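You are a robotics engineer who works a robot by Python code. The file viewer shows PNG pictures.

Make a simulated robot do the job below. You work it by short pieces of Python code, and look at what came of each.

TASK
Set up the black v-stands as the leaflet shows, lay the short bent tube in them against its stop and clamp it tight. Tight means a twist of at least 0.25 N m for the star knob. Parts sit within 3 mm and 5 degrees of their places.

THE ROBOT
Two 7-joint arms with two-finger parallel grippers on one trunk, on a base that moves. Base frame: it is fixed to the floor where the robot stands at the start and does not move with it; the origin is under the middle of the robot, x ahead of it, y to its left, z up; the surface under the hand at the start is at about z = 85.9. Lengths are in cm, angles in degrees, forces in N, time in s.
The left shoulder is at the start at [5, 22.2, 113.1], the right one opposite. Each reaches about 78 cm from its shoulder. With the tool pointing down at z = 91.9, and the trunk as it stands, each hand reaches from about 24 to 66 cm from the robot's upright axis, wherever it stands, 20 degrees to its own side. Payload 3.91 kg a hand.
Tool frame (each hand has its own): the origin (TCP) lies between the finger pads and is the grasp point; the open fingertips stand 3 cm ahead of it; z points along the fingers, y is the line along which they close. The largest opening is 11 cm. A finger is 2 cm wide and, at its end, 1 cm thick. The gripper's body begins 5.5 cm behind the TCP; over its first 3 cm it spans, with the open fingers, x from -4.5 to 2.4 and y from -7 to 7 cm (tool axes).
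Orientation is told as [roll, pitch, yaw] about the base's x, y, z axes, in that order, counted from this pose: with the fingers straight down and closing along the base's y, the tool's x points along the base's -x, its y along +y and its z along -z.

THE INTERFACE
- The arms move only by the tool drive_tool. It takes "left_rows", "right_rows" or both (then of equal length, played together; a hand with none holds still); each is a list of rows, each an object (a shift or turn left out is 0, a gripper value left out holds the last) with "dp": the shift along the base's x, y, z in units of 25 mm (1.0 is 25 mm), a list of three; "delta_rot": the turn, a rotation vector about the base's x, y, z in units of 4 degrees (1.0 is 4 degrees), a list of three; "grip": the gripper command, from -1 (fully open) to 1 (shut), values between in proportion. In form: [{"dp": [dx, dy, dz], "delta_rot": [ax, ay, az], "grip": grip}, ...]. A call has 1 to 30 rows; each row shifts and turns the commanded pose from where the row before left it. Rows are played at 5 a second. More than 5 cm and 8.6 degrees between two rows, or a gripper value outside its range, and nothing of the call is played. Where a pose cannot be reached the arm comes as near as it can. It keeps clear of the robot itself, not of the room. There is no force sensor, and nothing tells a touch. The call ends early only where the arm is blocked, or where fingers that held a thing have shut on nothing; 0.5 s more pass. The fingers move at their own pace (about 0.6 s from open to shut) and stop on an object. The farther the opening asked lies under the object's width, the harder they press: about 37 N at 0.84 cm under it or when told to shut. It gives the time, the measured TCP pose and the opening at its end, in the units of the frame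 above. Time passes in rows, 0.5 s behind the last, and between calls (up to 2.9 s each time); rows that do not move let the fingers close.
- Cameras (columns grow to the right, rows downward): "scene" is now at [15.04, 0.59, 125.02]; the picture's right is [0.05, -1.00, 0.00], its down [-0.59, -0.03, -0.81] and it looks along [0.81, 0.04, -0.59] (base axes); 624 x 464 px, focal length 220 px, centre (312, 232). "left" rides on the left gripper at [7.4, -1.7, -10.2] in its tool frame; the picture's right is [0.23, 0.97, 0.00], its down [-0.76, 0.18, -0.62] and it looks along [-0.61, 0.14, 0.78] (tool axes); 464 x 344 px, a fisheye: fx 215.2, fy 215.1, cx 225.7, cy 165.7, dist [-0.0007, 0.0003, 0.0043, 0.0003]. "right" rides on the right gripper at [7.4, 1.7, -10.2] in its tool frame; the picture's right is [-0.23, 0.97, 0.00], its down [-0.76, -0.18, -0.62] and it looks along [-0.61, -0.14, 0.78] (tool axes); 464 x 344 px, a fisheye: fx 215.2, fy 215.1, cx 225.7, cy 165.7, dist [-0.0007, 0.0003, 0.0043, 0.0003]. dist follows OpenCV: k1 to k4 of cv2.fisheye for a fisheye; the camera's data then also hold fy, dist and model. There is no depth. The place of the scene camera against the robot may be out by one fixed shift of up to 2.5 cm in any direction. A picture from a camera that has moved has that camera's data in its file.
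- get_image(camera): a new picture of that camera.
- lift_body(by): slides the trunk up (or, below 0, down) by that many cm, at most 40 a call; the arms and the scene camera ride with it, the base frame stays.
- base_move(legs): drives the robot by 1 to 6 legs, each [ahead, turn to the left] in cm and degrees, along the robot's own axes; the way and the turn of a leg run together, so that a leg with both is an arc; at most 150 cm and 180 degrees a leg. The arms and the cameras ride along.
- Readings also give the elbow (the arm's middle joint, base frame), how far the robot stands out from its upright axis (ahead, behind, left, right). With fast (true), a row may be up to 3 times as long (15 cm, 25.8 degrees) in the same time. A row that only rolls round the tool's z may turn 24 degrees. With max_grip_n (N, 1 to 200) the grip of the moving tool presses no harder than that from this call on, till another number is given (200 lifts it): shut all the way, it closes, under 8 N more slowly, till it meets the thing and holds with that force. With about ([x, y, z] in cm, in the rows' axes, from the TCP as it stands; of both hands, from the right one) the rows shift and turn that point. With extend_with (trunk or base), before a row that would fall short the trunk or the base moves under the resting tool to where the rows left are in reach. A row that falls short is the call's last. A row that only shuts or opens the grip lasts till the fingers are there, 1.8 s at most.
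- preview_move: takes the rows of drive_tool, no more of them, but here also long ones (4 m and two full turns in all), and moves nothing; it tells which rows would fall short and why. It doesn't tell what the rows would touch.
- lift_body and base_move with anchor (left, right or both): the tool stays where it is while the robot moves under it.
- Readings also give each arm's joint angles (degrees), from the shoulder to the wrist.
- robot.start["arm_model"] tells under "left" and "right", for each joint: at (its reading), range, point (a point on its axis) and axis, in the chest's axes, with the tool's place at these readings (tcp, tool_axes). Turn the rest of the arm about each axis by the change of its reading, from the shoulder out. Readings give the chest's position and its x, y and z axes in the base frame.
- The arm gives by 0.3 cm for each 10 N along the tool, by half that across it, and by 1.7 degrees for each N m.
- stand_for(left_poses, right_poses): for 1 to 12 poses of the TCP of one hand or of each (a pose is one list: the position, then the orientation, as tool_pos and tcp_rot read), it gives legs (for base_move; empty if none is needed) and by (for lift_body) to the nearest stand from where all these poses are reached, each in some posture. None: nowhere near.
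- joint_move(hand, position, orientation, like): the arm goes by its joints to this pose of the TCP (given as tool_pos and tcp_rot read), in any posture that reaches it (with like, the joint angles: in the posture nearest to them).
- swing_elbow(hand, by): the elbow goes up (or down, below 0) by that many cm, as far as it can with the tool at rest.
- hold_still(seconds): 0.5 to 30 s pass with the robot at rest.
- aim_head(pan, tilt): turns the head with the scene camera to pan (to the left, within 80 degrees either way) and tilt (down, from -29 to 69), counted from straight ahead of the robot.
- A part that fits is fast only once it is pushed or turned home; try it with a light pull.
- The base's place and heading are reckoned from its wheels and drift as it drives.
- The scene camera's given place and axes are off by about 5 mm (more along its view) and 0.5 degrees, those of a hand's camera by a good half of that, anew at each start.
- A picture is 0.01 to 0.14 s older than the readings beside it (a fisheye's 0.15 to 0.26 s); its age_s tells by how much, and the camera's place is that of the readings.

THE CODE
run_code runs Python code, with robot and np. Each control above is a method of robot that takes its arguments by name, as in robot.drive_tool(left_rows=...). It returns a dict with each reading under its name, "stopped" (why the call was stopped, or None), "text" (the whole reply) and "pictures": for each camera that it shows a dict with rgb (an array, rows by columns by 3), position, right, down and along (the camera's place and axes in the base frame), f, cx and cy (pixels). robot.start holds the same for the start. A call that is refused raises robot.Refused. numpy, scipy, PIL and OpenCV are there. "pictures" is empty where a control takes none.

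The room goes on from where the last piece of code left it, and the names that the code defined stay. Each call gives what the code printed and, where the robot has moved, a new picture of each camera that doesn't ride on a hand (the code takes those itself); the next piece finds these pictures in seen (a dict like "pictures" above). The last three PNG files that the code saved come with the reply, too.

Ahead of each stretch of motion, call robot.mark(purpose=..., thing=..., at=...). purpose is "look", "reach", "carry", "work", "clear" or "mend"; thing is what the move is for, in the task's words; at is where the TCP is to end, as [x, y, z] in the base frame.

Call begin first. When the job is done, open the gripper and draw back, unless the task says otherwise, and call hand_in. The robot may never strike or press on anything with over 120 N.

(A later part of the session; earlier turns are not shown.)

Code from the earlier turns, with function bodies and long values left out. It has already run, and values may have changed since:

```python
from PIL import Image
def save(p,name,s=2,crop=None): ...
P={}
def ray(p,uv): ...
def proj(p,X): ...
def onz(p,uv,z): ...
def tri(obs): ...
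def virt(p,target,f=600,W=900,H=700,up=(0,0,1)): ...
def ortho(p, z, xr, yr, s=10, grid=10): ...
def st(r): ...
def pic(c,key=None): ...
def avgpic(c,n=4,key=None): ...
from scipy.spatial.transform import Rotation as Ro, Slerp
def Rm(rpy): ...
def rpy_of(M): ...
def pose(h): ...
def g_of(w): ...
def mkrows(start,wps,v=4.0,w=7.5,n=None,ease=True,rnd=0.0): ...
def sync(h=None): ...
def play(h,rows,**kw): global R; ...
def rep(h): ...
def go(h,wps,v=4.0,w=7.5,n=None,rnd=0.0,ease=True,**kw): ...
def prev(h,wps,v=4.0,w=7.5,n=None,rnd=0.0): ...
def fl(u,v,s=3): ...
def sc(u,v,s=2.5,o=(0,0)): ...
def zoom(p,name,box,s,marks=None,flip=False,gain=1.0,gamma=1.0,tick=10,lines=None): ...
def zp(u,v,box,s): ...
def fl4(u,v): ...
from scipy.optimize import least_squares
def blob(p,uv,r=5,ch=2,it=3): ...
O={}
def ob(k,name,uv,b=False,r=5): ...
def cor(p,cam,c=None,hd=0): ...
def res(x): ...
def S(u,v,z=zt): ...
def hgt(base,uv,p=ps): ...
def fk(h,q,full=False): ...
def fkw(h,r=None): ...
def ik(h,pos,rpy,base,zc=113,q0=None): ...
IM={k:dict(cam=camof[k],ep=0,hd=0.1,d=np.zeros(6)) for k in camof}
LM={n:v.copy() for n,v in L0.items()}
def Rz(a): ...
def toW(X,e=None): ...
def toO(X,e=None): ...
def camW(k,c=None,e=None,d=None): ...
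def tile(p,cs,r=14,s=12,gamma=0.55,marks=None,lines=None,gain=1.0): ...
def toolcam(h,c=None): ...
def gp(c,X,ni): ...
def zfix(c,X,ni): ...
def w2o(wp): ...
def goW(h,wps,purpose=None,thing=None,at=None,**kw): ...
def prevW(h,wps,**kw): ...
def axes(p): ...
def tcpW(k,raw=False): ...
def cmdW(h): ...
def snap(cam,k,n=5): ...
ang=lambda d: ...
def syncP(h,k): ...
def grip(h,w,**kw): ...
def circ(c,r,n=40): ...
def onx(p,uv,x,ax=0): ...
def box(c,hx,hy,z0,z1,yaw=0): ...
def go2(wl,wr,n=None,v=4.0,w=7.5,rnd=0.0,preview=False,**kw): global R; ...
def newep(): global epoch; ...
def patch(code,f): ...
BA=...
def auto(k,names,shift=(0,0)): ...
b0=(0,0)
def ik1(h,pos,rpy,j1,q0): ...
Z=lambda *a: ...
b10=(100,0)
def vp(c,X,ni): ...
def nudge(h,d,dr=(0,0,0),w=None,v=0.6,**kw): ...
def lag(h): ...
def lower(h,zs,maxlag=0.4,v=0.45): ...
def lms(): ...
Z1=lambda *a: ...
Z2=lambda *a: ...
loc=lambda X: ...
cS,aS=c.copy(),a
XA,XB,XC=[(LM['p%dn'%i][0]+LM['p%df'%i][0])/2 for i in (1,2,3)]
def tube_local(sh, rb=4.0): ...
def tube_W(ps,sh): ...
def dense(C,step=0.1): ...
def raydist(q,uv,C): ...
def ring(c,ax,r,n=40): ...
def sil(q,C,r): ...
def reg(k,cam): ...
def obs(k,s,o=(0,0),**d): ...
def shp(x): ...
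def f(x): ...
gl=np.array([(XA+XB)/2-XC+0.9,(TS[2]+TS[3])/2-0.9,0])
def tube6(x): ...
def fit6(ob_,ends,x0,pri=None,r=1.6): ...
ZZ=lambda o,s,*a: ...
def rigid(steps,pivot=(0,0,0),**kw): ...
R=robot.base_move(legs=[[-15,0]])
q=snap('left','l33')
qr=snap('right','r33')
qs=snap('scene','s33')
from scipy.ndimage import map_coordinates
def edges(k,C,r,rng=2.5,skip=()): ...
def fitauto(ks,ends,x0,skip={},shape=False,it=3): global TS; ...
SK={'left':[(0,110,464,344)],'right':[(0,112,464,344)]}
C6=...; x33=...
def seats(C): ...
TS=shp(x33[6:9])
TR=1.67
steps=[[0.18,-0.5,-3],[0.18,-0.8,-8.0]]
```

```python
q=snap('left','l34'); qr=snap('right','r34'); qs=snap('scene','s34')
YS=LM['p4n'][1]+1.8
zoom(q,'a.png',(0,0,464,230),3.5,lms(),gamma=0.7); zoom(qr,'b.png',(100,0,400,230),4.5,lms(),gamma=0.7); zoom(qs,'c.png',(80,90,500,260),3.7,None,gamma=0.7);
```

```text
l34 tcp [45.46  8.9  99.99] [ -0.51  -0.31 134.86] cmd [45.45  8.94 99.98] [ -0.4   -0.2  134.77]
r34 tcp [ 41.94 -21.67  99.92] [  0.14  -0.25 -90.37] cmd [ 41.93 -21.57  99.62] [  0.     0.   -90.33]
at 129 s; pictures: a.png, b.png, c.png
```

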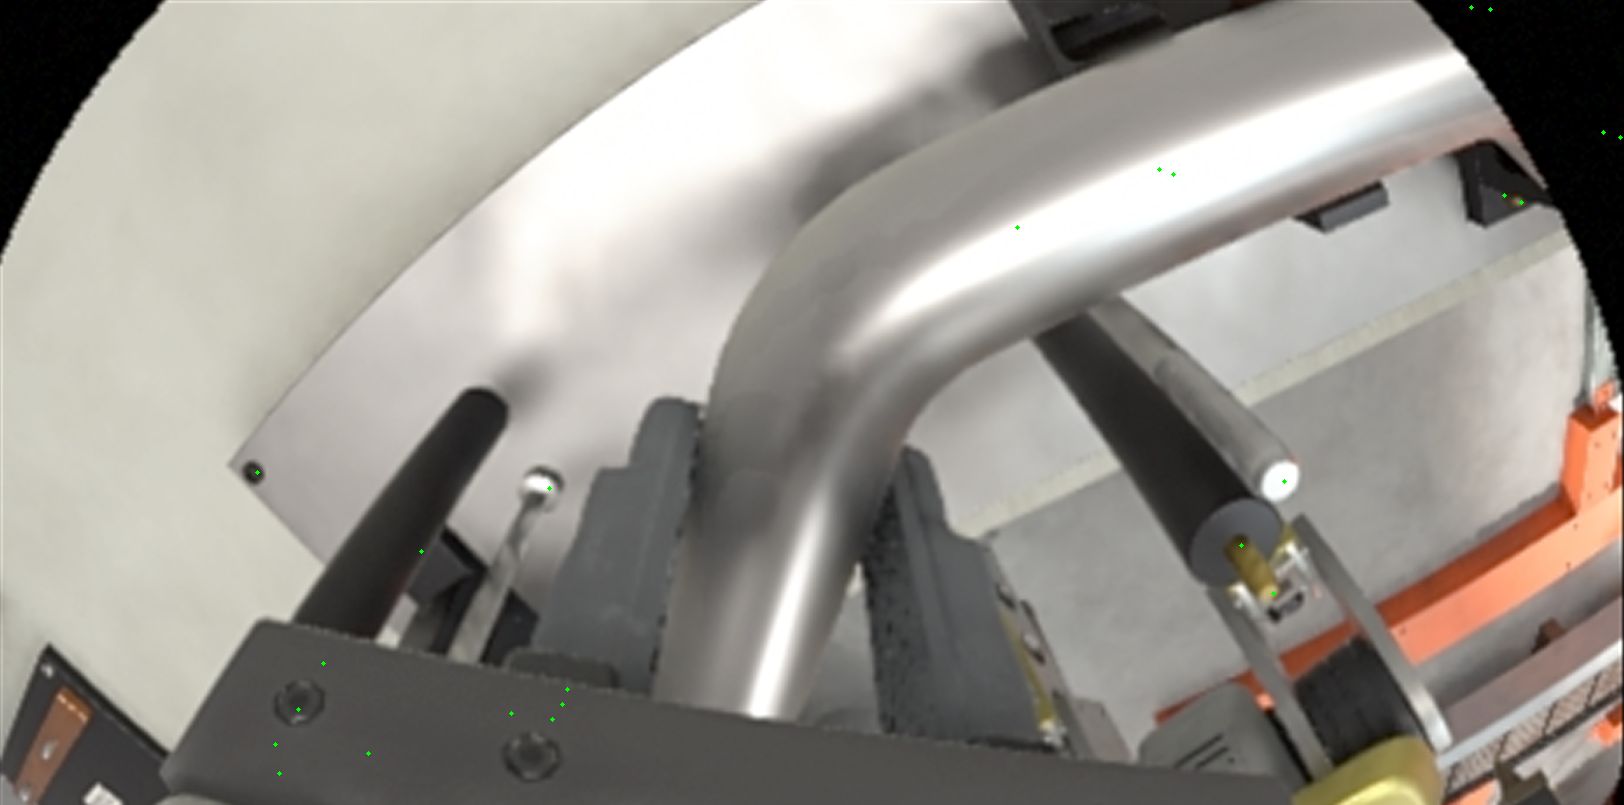

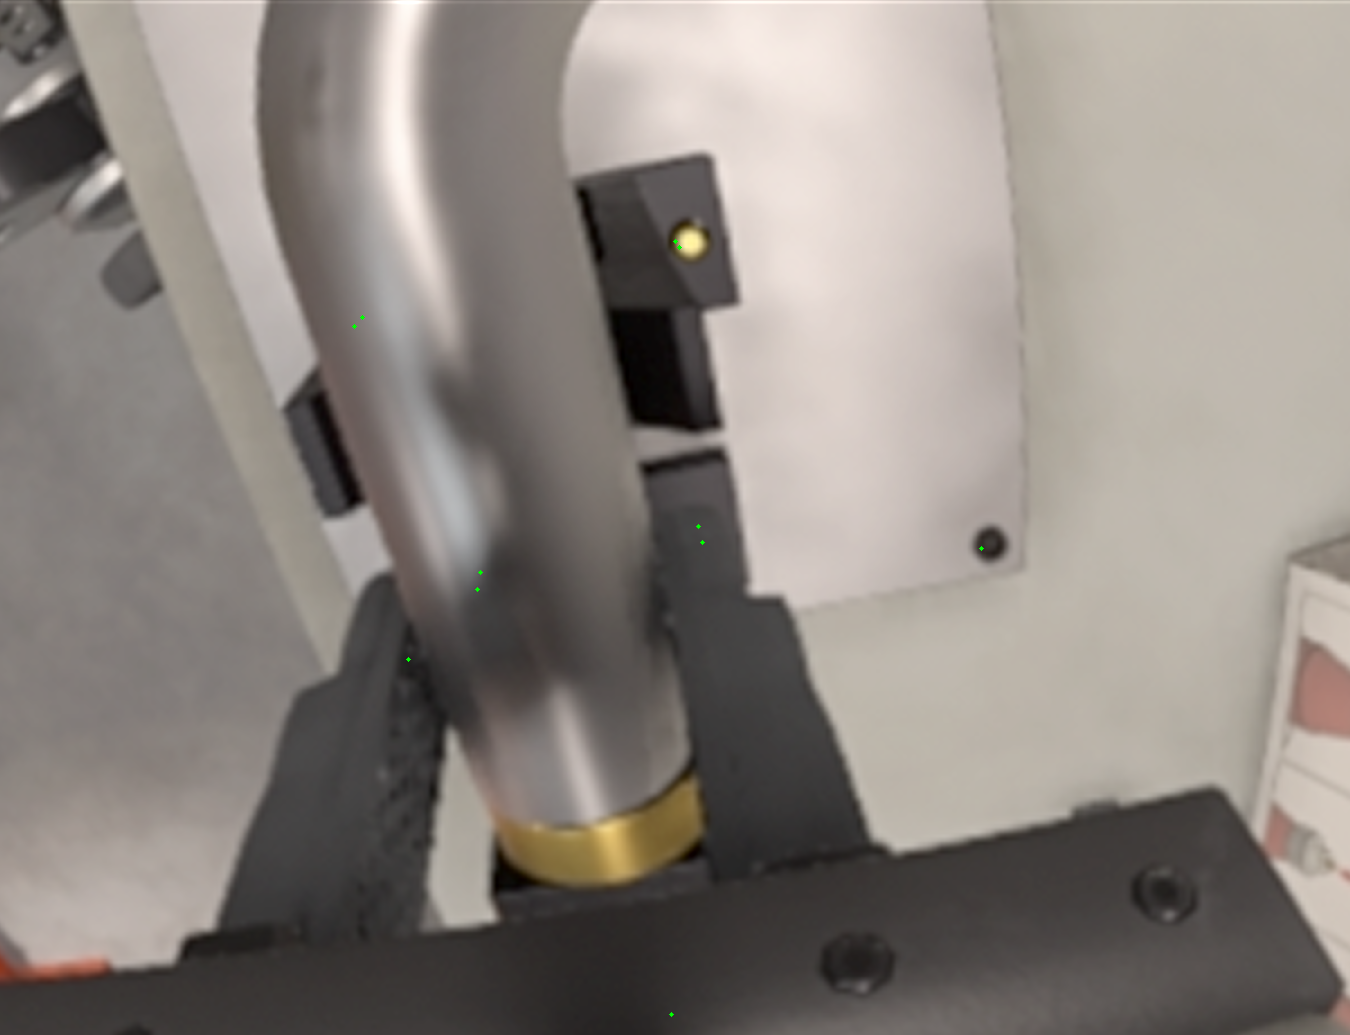

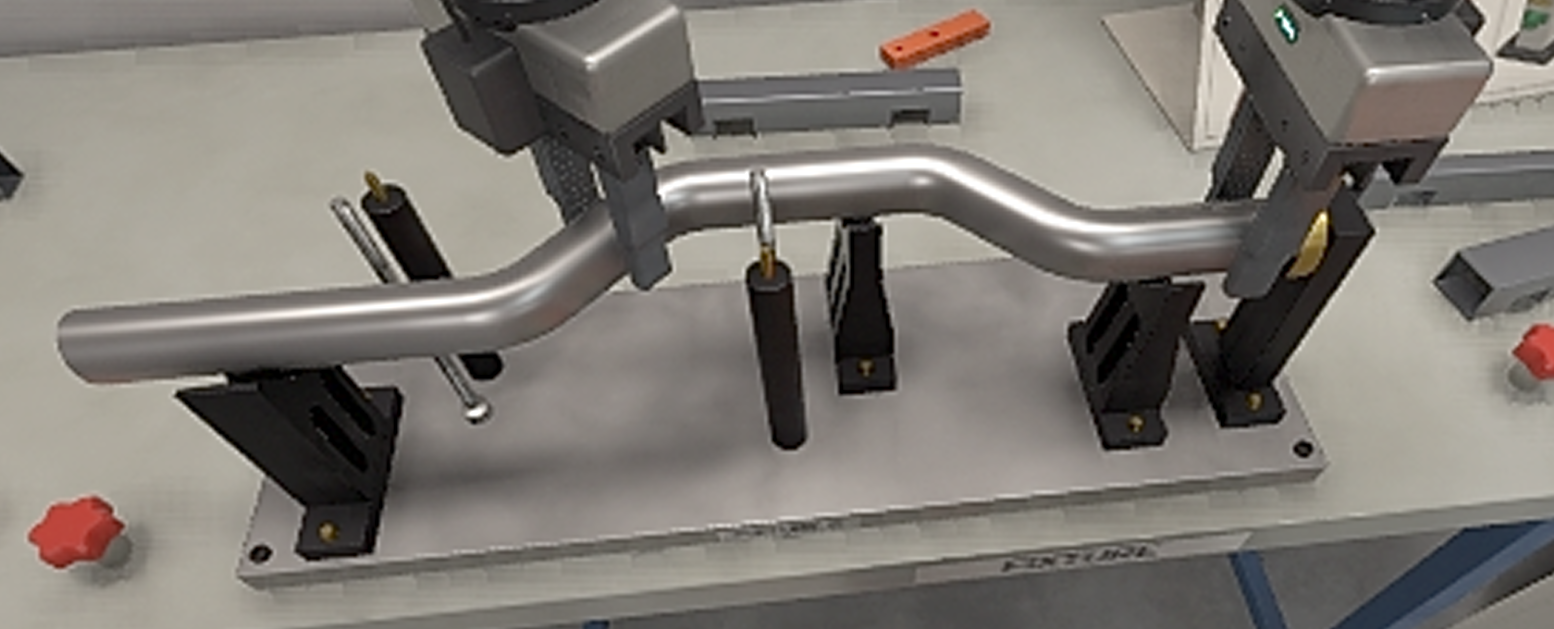

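```python
auto('s34',['sFL','sFR']); O.update({('s34',n):O[('s33',n)] for n in ['st1e','st1h','stud1b','post2t','k2']})
auto('l34',['sBL']); obs('l34',3.5,stud1b=(541,486),stud2t=(1279,481),post2t=(1236,542))
auto('r34',['sBR'],(2,-1)); obs('r34',4.5,(100,0),tp3f=(690,241))
obs('l24',7,(180,5),tp4n=(409,226),tp3n=(986,352))
BA()
x34,C6=fitauto(['l34','r34','s34'],[('r34',ZZ((100,0),4.5,(560,828),(620,815),(520,820)),0),('s34',ZZ((80,90),3.7,(58,335)),-1)],x33[:6]+[0.2,-0.85,-8,0,0,0],SK)
print(seats(C6),C6[0],tcpW('r34')[0],tcpW('l34')[0],'YS',LM['p4n'][1]+1.8)
# brass button from the pictures while it was held
T24,M24=tcpW('l24'); q24=camW('l24'); q21=camW('l21'); ey=Rz(aS)[:,1]
def f(x):
    z,r,dx=x; c1=np.array([T24[0]+dx,T24[1]+1.6,z]); A1=np.array([c1,c1-[0,1.4,0]])
    c2=np.array([cS[0],cS[1],z-1.82])+1.8*ey; A2=np.array([c2,c2-1.4*ey])
    return np.r_[raydist(q24,Z2((730,466),(780,478),(685,714),(745,720)),A1)-r,raydist(q21,Z2((684,438),(718,443),(688,609),(648,602)),A2)-r,dx]
s=least_squares(f,[97.5,1.8,0]); print(s.x,s.fun,T24); ZB,RB=s.x[:2]
qr=camW('r34')
def f(x):
    g=ring(np.array([x[0],x[1],ZB]),[0,1,0],RB); return raydist(qr,ZZ((100,0),4.5,(510,860),(580,886),(640,878),(690,853)),g[g[:,2]>ZB])
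s=least_squares(f,[XC,-25.6]); print('brass back',s.x,s.fun)
zoom(qr,'b.png',(190,140,280,215),12,lines=sil(qr,C6,TR)+[ring(np.array([XC,LM['p4n'][1]+1.8,ZB]),[0,1,0],RB),ring(np.array([XC,LM['p4n'][1]+0.45,ZB]),[0,1,0],RB)],gamma=0.7)
tc=toolcam('left'); print(onz(q24,Z2((555,572),(711,598),(527,730),(650,747)),99.4)-T24)
```

```text
sFL [ 0.1 -0.7]; sFR [-0.5 -0.7]; 
sBL [-1.5  0.1]; 
sBR [ 2. -1.]; 
cost 86.3 726 {'scene': array([ 0.55, -0.3 ,  0.52, -0.46, -0.28, -0.03, -0.79,  0.27, -0.81]), 'left': array([ 0.05, -0.03,  0.48, -0.01,  0.32, -0.09]), 'right': array([0.17, 0.05, 0.49, 0.06, 0.2 , 0.08])} EP [ 0.54  0.43 -0.36] d s34 [-0.03 -0.    0.02  0.01  0.06  0.01] zplate 86.75
fit [45.22  8.97 98.18  0.   -0.6  -0.23 10.14 30.14 56.12  1.67] n {'l34': 35, 'r34': 25, 's34': 219} mad 0.034 ends [0.01 0.   0.02 0.03]
[[ 0.03  0.05 98.13]
 [-0.09  0.01 98.2 ]
 [-0.15 -0.01 98.14]] [ 41.7  -23.9   98.14] [ 41.72 -21.75  99.92] [45.32  8.8  99.95] YS -24.149413467514904
[97.61  1.87 -0.  ] [ 0.   -0.01  0.03 -0.04 -0.03  0.03 -0.01  0.01 -0.  ] [ 41.82 -25.75  98.64]
brass back [ 41.74 -25.59] [0.03 0.04 0.01 0.05]
[[-1.94 -1.56  0.76]
 [-2.02  0.3   0.76]
 [ 2.01 -1.52  0.76]
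 [ 1.88  0.4   0.76]]
at 129 s; pictures: b.png
```

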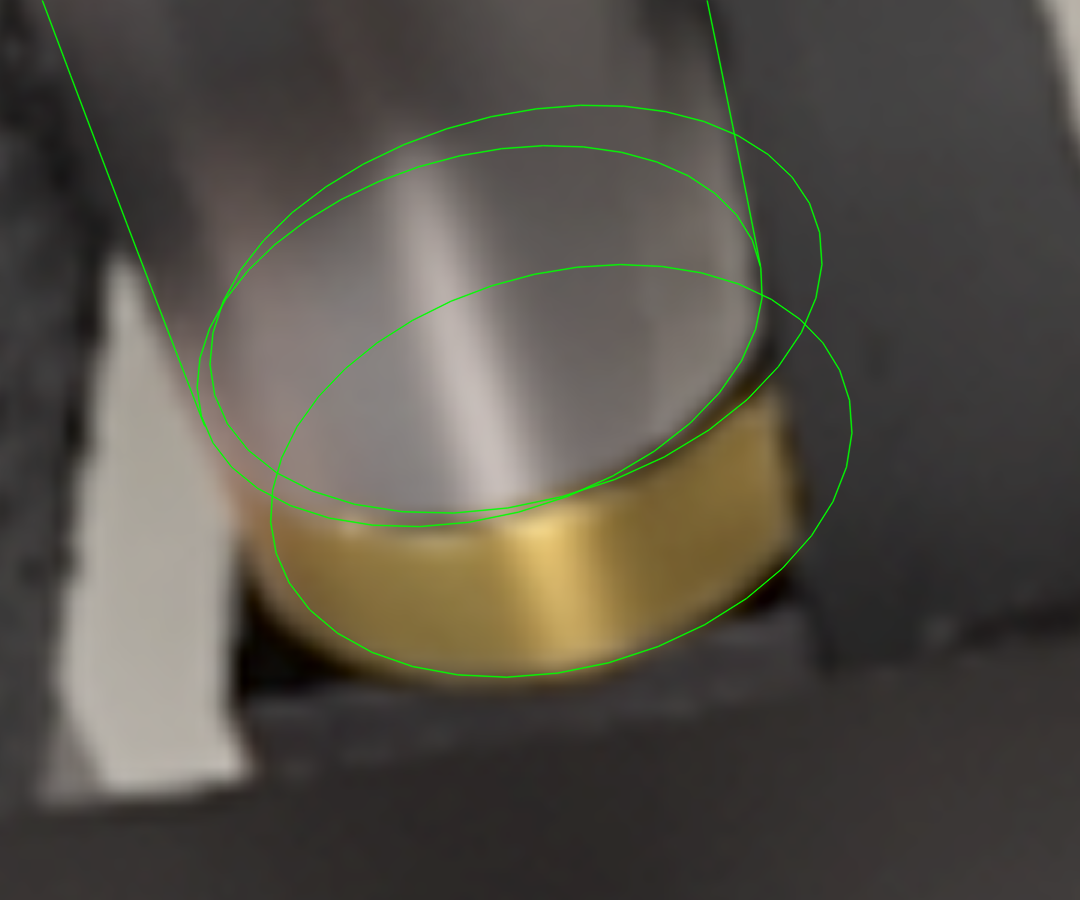

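```python
rigid([[0.05,-0.34,-0.3]],n=2)
q=snap('left','l35'); qr=snap('right','r35'); qs=snap('scene','s35')
Image.fromarray(np.hstack([zoom(P[k],None,(195,145,270,210),10,gamma=0.7) for k in ['r34','r35']])).save('a.png')
Image.fromarray(np.hstack([zoom(P[k],None,(360,120,465,225),7,gamma=0.6) for k in ['s34','s35']])).save('b.png')
```

```text
t 130.4 left [44.73, 8.06, 99.53] [-0.5, -0.3, 135.4] open 3.34 err [-0.09 -0.07 -0.15] q [89.9, 0.4, -91.6, 73.7, -90.1, 88.8, 10.2] trunk [-43.7, 4.6]
t 130.4 right [41.48, -22.6, 99.29] [0.1, -0.1, -89.9] open 3.34 err [ 0.   -0.2  -0.03] q [108.7, 85.5, -111.8, 126.8, -90.9, 86.7, -30.6] trunk [-43.7, 4.6]
l35 tcp [45.32  8.43 99.55] [ -0.59  -0.39 134.91] cmd [45.4   8.56 99.68] [ -0.4   -0.2  134.74]
r35 tcp [ 41.86 -22.07  99.56] [  0.06  -0.21 -90.26] cmd [ 41.87 -21.95  99.32] [  0.     0.   -90.36]
at 130 s; pictures: scene, a.png, b.png
```

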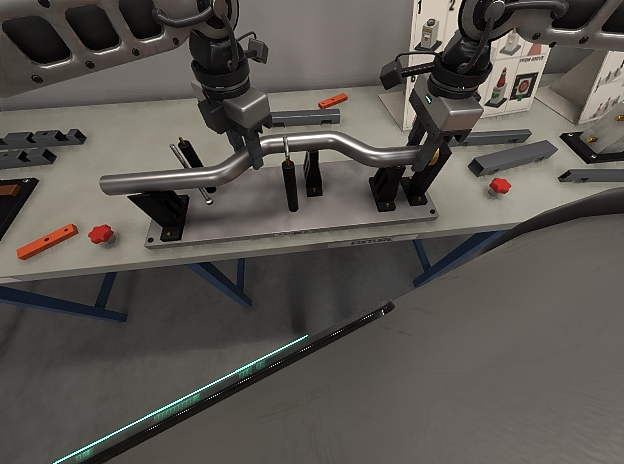

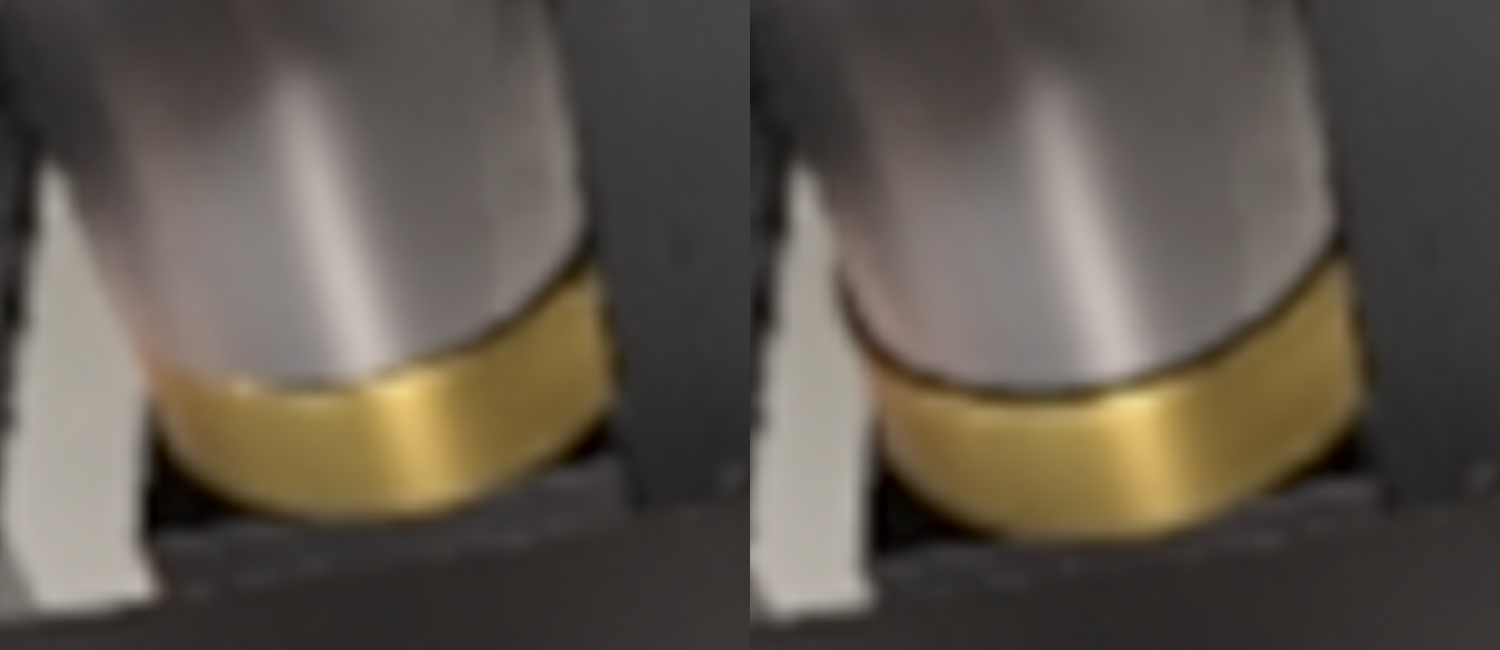

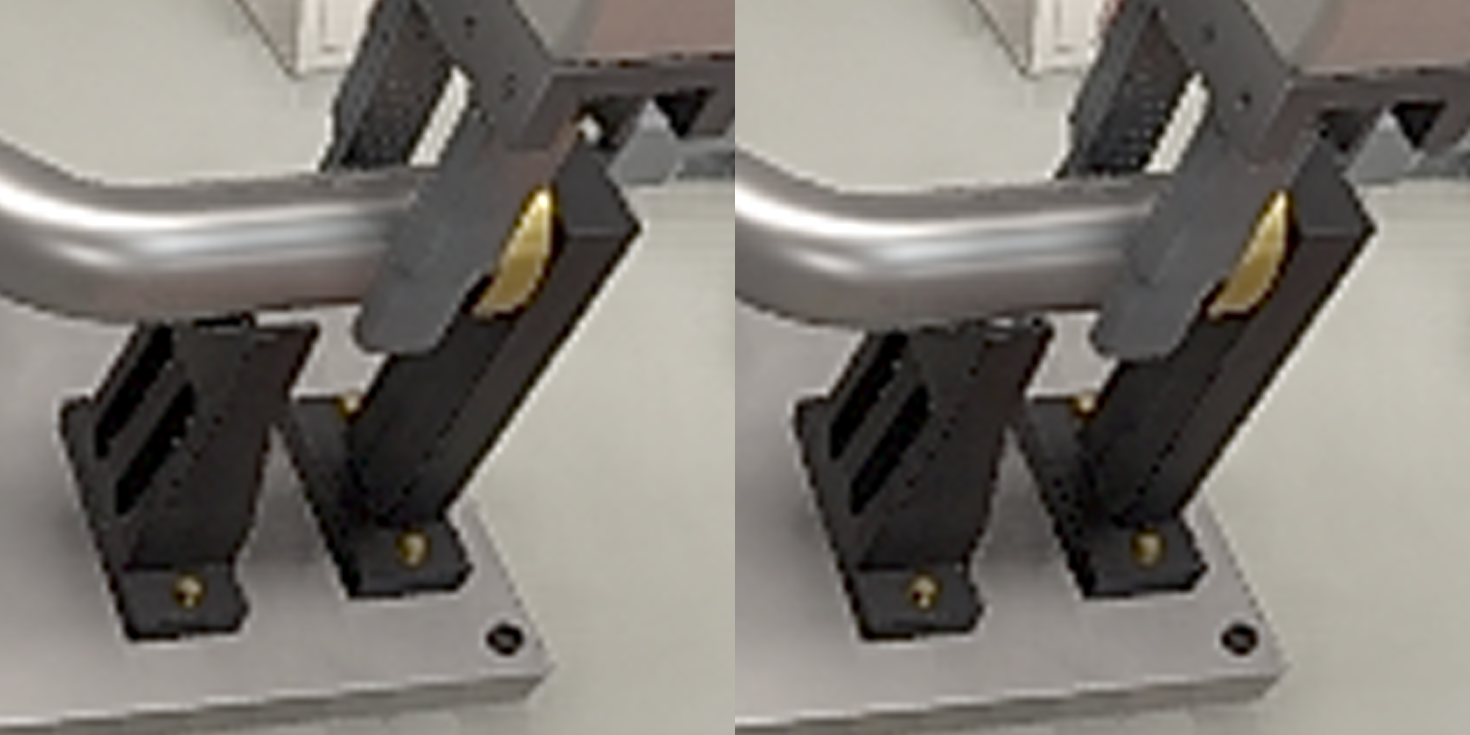

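```python
def bright(k,n,r=3.5,shift=(0,0)):
    uv=proj(camW(k),LM[n])[0]+shift; a=P[k]['rgb'].astype(float); a=a[...,0]+a[...,1]-a[...,2]
    for _ in range(5):
        yy,xx=np.mgrid[int(uv[1])-8:int(uv[1])+9,int(uv[0])-8:int(uv[0])+9]; m=np.hypot(xx-uv[0],yy-uv[1])<=r; v=a[yy,xx]
        w=np.clip(v-0.7*v[m].max(),0,None)*m; uv=np.array([(w*xx).sum(),(w*yy).sum()])/w.sum()
    print(n,uv-proj(camW(k),LM[n])[0]); O[(k,n)]=uv
def meas(i,j,x0):
    auto('s%d'%i,['sFL','sFR']); auto('l%d'%i,['sBL']); auto('r%d'%i,['sBR'],(1,0)); bright('r%d'%i,'tp3f'); bright('l%d'%i,'stud2t',7)
    O.update({('s%d'%i,n):O[('s33',n)] for n in ['st1e','st1h','stud1b','post2t','k2']})
    BA(False)
    x,C6=fitauto(['l%d'%i,'r%d'%i,'s%d'%i],[('r%d'%i,ZZ((195,145),10,(300,383),(420,366),(200,365)),0)],x0,SK)
    print(seats(C6),C6[0],tcpW('r%d'%i)[0],tcpW('l%d'%i)[0]); return x,C6
x35,C6=meas(35,34,x34[:6]+[0,-0.35,-0.4])
qr=camW('r35')
def brassfit(qr,uv):
    def f(x):
        g=ring(np.array([x[0],x[1],ZB]),[0,1,0],RB); return raydist(qr,uv,g[g[:,2]>ZB-0.3])
    s=least_squares(f,[XC,-24.2]); print('brass face',s.x,s.fun)
brassfit(qr,ZZ((195,145),10,(110,350),(200,394),(300,403),(420,384),(540,315)))
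print(tcpW('r34')[0])
```

```text
Traceback (most recent call last):
  File "code89", line 14, in <module>
    x35,C6=meas(35,34,x34[:6]+[0,-0.35,-0.4])
                      ~~~~~~~^~~~~~~~~~~~~~~
ValueError: operands could not be broadcast together with shapes (6,) (3,)
at 130 s; pictures: none, as the robot has not moved
```

```python
x35,C6=meas(35,34,x34[:6]+[0,-0.35,-0.4,0,0,0])
qr=camW('r35')
def brassfit(qr,uv):
    def f(x):
        g=ring(np.array([x[0],x[1],ZB]),[0,1,0],RB); return raydist(qr,uv,g[g[:,2]>ZB-0.3])
    s=least_squares(f,[XC,-24.2]); print('brass face',s.x,s.fun)
brassfit(qr,ZZ((195,145),10,(110,350),(200,394),(300,403),(420,384),(540,315)))
print(tcpW('r34')[0])
```

```text
sFL [ 0.1 -0.4]; sFR [-0.2 -0.3]; 
sBL [ 0.6 -0.5]; 
sBR [0.4 0.7]; 
tp3f [0.56 1.02]
stud2t [ 2.45 -1.55]
fit [45.2   8.71 97.87  0.19 -0.4   0.1  10.14 30.14 56.12  1.67] n {'l35': 38, 'r35': 21, 's35': 221} mad 0.034 ends [0.03 0.   0.03]
[[-0.1  -0.03 97.9 ]
 [-0.05 -0.03 97.85]
 [-0.02  0.02 97.76]] [ 41.86 -24.17  97.74] [ 41.82 -22.    99.54] [45.3   8.56 99.56]
brass face [ 41.75 -24.25] [0.03 0.02 0.02 0.02 0.02]
[ 41.71 -21.75  99.92]
at 130 s; pictures: none, as the robot has not moved
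```

```python
rigid([[0.0,-0.07,-0.5]],n=2)
q=snap('left','l36'); qr=snap('right','r36'); qs=snap('scene','s36')
x36,C6=meas(36,35,x35[:6]+[0,-0.05,-0.3,0,0,0])
Image.fromarray(np.hstack([zoom(P[k],None,(195,145,270,210),10,gamma=0.7) for k in ['r36','r35']])).save('a.png')
Image.fromarray(np.vstack([zoom(P[k],None,(90,120,465,250),4,gamma=0.6) for k in ['s34','s36']])).save('b.png')
```

```text
t 131.1 left [44.56, 8.1, 99.5] [-0.5, -0.4, 135.4] open 3.34 err [-0.26  0.04  0.32] q [89.8, 0.3, -91.7, 73.6, -90.1, 88.8, 10.2] trunk [-43.7, 4.6]
t 131.1 right [41.48, -22.49, 99.36] [0.1, -0.1, -89.8] open 3.34 err [ 0.   -0.02  0.54] q [108.4, 85.4, -111.8, 126.5, -91.0, 86.4, -30.9] trunk [-43.7, 4.6]
l36 tcp [45.35  8.59 99.58] [ -0.43  -0.42 135.11] cmd [45.38  8.51 99.18] [ -0.4   -0.2  134.74]
r36 tcp [ 41.79 -22.01  99.59] [  0.07  -0.21 -90.17] cmd [ 41.85 -21.99  98.82] [  0.     0.   -90.36]
sFL [-0.1 -0.4]; sFR [-0.2 -0.2]; 
sBL [-0.5  0.3]; 
sBR [0.3 0.9]; 
tp3f [-0.24  0.49]
stud2t [0.37 1.46]
fit [45.24  8.71 97.66 -0.02 -0.35 -0.01 10.14 30.14 56.12  1.67] n {'l36': 38, 'r36': 14, 's36': 215} mad 0.035 ends [0.   0.02 0.01]
[[-0.02 -0.02 97.63]
 [-0.03 -0.04 97.68]
 [-0.03  0.01 97.65]] [ 41.84 -24.17  97.65] [ 41.81 -21.97  99.51] [45.35  8.57 99.52]
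at 131 s; pictures: scene, a.png, b.png
```

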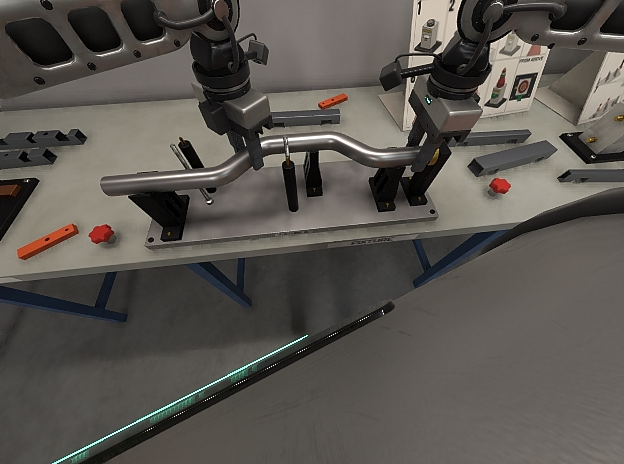

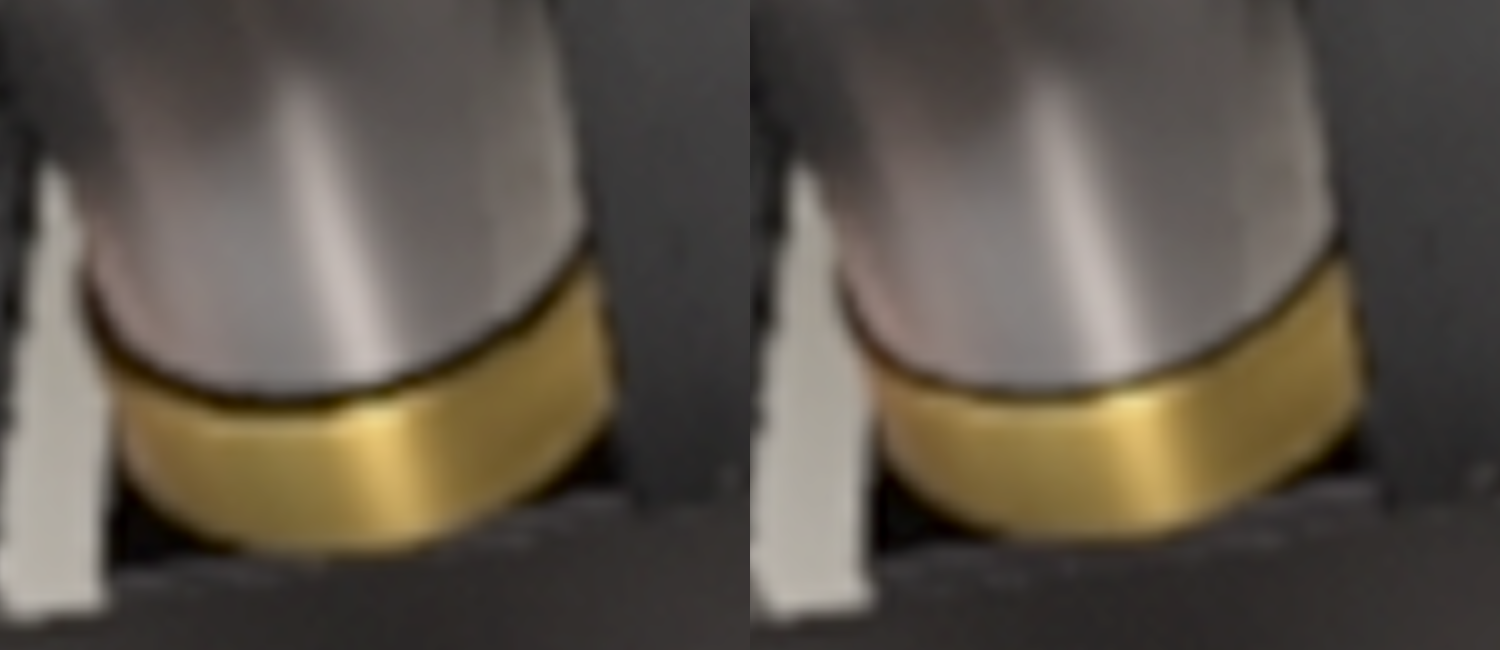

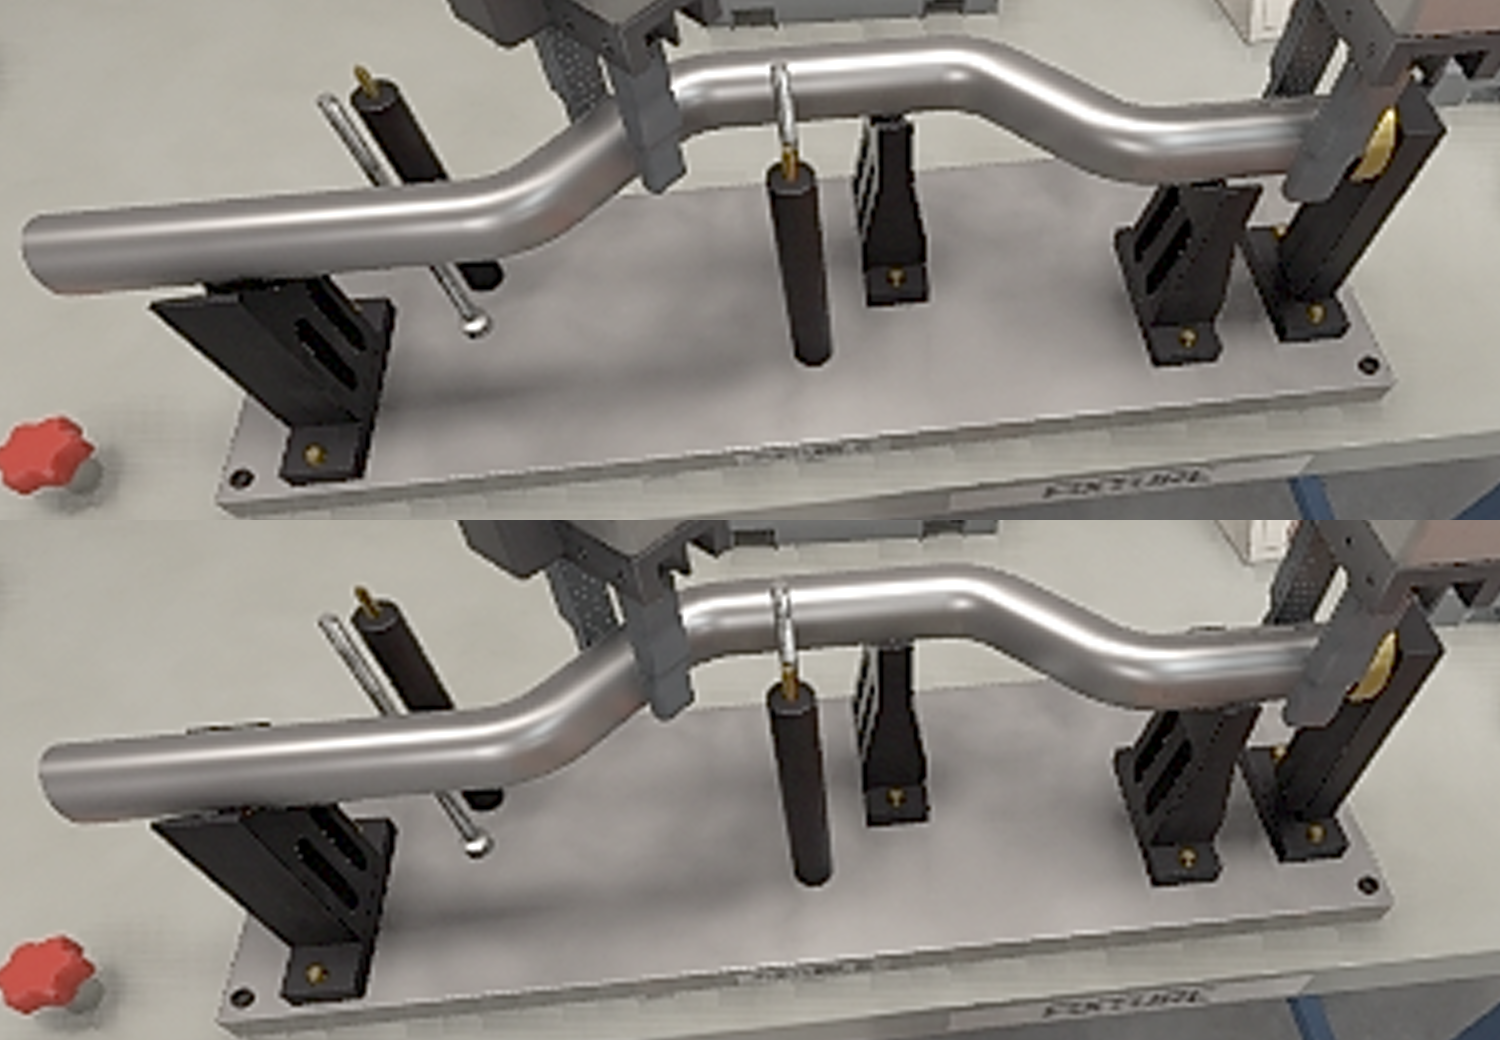

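```python
robot.mark(purpose='clear',thing='short bent tube',at=[44.6,8.1,107])
R=robot.drive_tool(left_rows=[dict(dp=[0,0,0.1],grip=g_of(5.0)),dict(grip=g_of(5.0))],right_rows=[dict(dp=[0,0,0.14],grip=g_of(5.0)),dict(grip=g_of(5.0))]); sync(); rep('left'); rep('right')
e1=LM['st1h']-LM['st1e']; a1=ang(e1); e1[2]=0; print(LM['st1h'],LM['st1e'],a1,np.linalg.norm(e1)); e1/=np.linalg.norm(e1)
G1=LM['st1h']+0.5*e1; G1[2]=88.1
Tl,rl=cmdW('left'); Tr,rr=cmdW('right')
wl=[([Tl[0],Tl[1],107],rl),([43,22,108],[0,0,131]),([39.5,42,106],[0,0,125]),(G1+[0,0,7],[0,0,a1],4.6)]
wr=[([Tr[0],Tr[1],108],rr),([46,-21,109],[0,0,-70])]
t=go2(wl,wr,rnd=0.6,preview=True)
if t.startswith('every') and R['left_opening']>4.5:
    robot.mark(purpose='reach',thing='first clamp strap',at=toO(G1).round(1).tolist())
    go2(wl,wr,rnd=0.6)
```

```text
t 131.8 left [44.57, 8.09, 99.53] [-0.5, -0.4, 135.4] open 5.03 err [0. 0. 0.] q [89.8, 0.4, -91.6, 73.7, -90.1, 88.8, 10.3] trunk [-43.7, 4.6]
t 131.8 right [41.37, -22.55, 99.28] [0.0, -0.1, -89.7] open 5.04 err [0. 0. 0.] q [108.4, 85.7, -111.7, 126.9, -91.0, 86.6, -30.9] trunk [-43.7, 4.6]
[39.11 52.83 85.92] [41.05 49.76 85.95] 122.30299526006249 3.6347015338178768
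16 every row is in reach
t 135.7 left [38.03, 52.95, 94.97] [0.3, 0.4, 122.6] open 4.65 err [ 0.02  0.19 -0.13] q [82.0, 51.6, -87.6, 67.7, -92.7, 84.5, -59.9] trunk [-43.7, 4.6]
t 135.7 right [45.55, -21.4, 108.84] [-0.1, 0.1, -70.1] open 5.04 err [-0.07  0.05 -0.16] q [118.6, 76.3, -105.2, 114.7, -78.5, 98.7, -53.0] trunk [-43.7, 4.6]
at 136 s; pictures: scene
```

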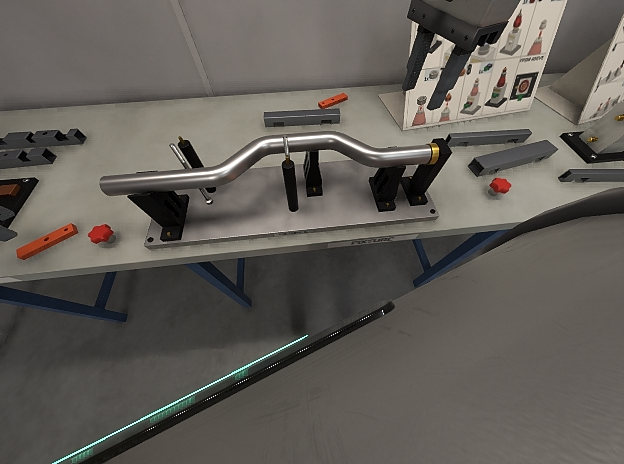

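```python
q=snap('left','l37'); qr=snap('right','r37'); qs=snap('scene','s37')
zoom(q,'a.png',(100,0,460,230),4,lms(),gamma=0.8); zoom(qr,'b.png',(60,0,400,230),4,None,gamma=0.7);
```

```text
l37 tcp [38.94 53.35 94.85] [  0.11   0.35 122.33] cmd [38.85 53.25 95.1 ] [  0.    0.  122.3]
r37 tcp [ 46.07 -20.76 109.01] [ -0.07  -0.04 -70.41] cmd [ 46. -21. 109.] [  0.   0. -70.]
at 136 s; pictures: a.png, b.png
```

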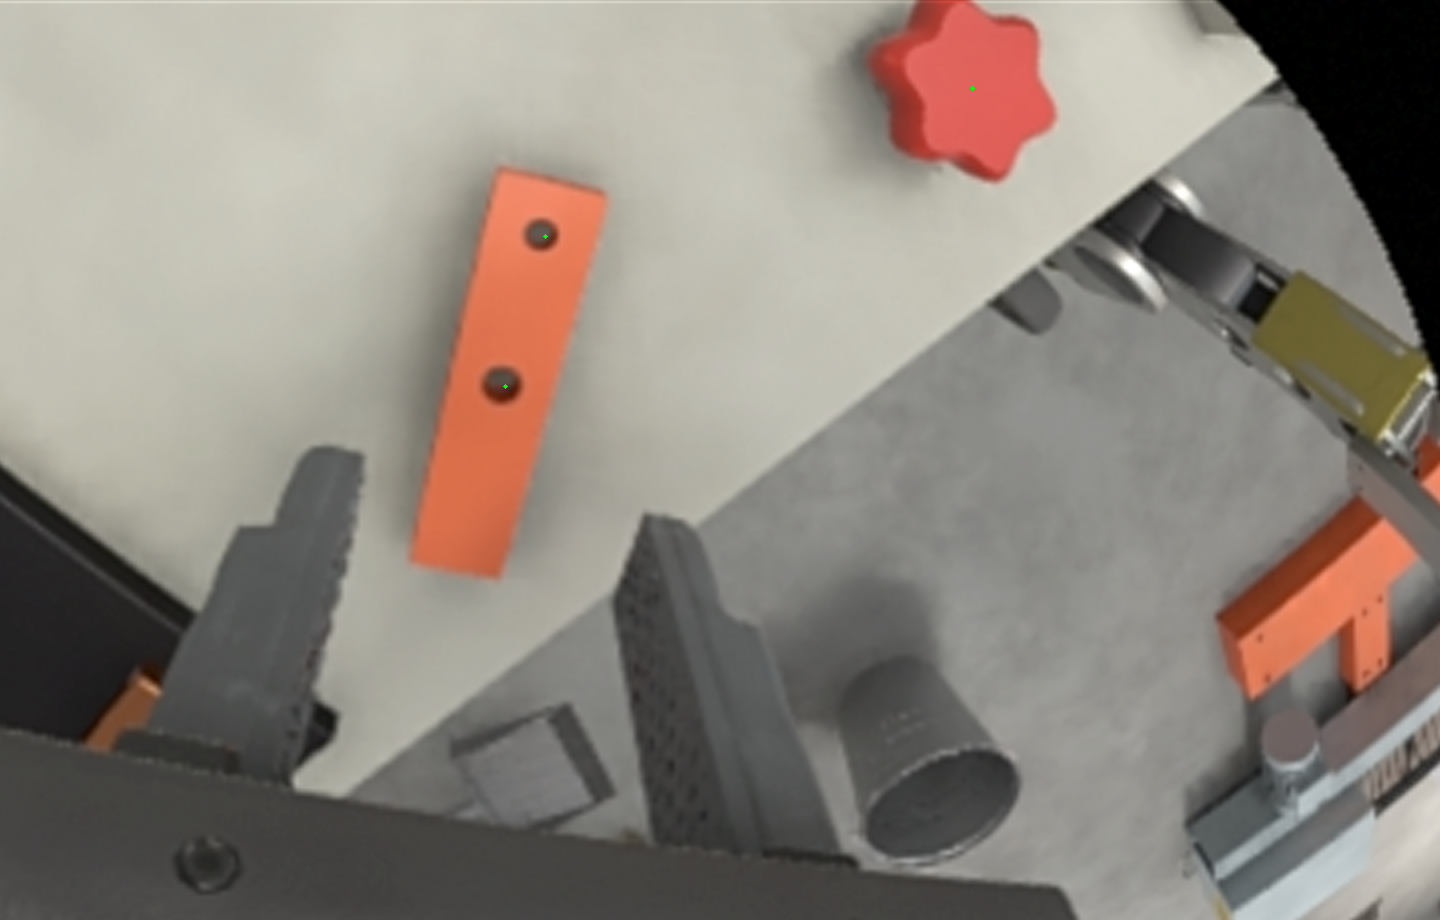

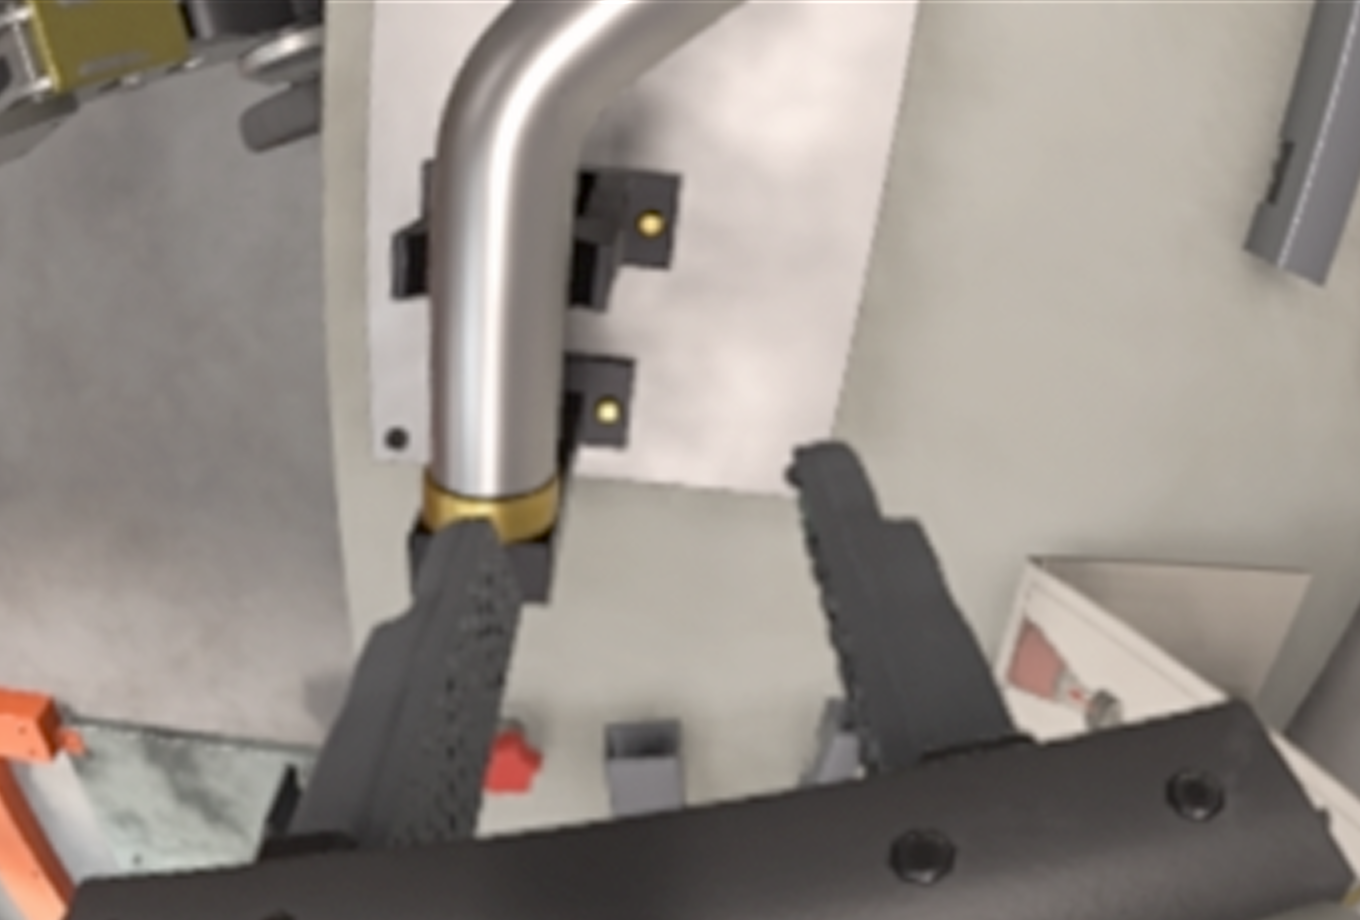

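```python
obs('l37',4,b10,st1e=(541,235),st1h=(502,385),k1=(979,88))
auto('r37',['sFR']); bright('r37','tp3f'); bright('r37','tp4f')
BA(); q=camW('l37'); print(LM['st1h'],LM['st1e'],LM['k1'])
zs=0.5*(LM['st1h'][2]+LM['st1e'][2]); C4=onz(q,Z1((498,168),(610,194),(501,579),(410,563)),zs); Hs=onz(q,Z1((541,235),(502,385)),zs)
a1=ang(C4[2]+C4[3]-C4[0]-C4[1]); print(a1,(C4-Hs[1])@Rz(a1),(Hs-Hs[1])@Rz(a1))
K=onz(q,Z1((1033,22),(1057,120),(997,182),(926,143),(903,58)),LM['k1'][2]); print(K-LM['k1'],[(round(ang(k-LM['k1']),1),np.linalg.norm(k-LM['k1']).round(2)) for k in K])
G1=Hs[1]+Rz(a1)@[0.4,0,0]; G1[2]=88.15
Tc,rc=cmdW('left'); off=Tc-tcpW('l37')[0]; print(off)
goW('left',[(G1+off*[0.7,0.7,0.8],[0,0,a1],4.0)],v=2.4)
grip('left',0); zpick=pose('left')[0][2]
q=snap('left','l38'); zoom(q,'a.png',(100,0,460,230),4,None,gamma=0.8);
```

```text
sFR [ 0.7 -0.3]; 
tp3f [ 1.04 -0.06]
tp4f [ 0.82 -0.06]
cost 92.0 782 {'scene': array([ 0.54, -0.34,  0.49, -0.47, -0.28, -0.02, -0.8 ,  0.26, -0.84]), 'left': array([ 0.05, -0.03,  0.47, -0.01,  0.32, -0.09]), 'right': array([0.17, 0.05, 0.48, 0.07, 0.18, 0.08])} EP [ 0.5   0.45 -0.33] d r37 [-0.05 -0.01  0.01 -0.03  0.11 -0.  ] zplate 86.77
[39.12 52.85 85.92] [41.07 49.79 85.94] [38.21 40.57 87.66]
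122.63888879088536 [[-4.83 -1.21  0.  ]
 [-4.85  1.19  0.  ]
 [ 5.14  1.17  0.  ]
 [ 5.18 -1.2   0.  ]] [[-3.6   0.01  0.  ]
 [ 0.    0.    0.  ]]
[[ 0.43 -2.05  0.  ]
 [-1.61 -1.32  0.  ]
 [-1.93  0.78  0.  ]
 [-0.3   1.73  0.  ]
 [ 1.39  1.07  0.  ]] [(np.float64(-78.1), np.float64(2.1)), (np.float64(-140.7), np.float64(2.09)), (np.float64(157.9), np.float64(2.08)), (np.float64(99.9), np.float64(1.75)), (np.float64(37.4), np.float64(1.76))]
[-0.06 -0.09  0.3 ]
t 137.6 left [38.1, 52.7, 88.27] [0.3, 0.4, 122.6] open 4.07 err [ 0.01  0.07 -0.12] q [75.2, 48.6, -89.5, 62.8, -93.5, 76.1, -61.3] trunk [-43.7, 4.6]
t 138.2 left [38.1, 52.7, 88.28] [0.3, 0.4, 122.6] open 2.35 err [ 0.01  0.07 -0.11] q [75.2, 48.6, -89.5, 62.8, -93.5, 76.1, -61.3] trunk [-43.7, 4.6]
l38 tcp [38.93 53.22 88.22] [  0.09   0.31 122.31] cmd [38.89 53.12 88.39] [  0.     0.   122.64]
at 138 s; pictures: scene, a.png
```

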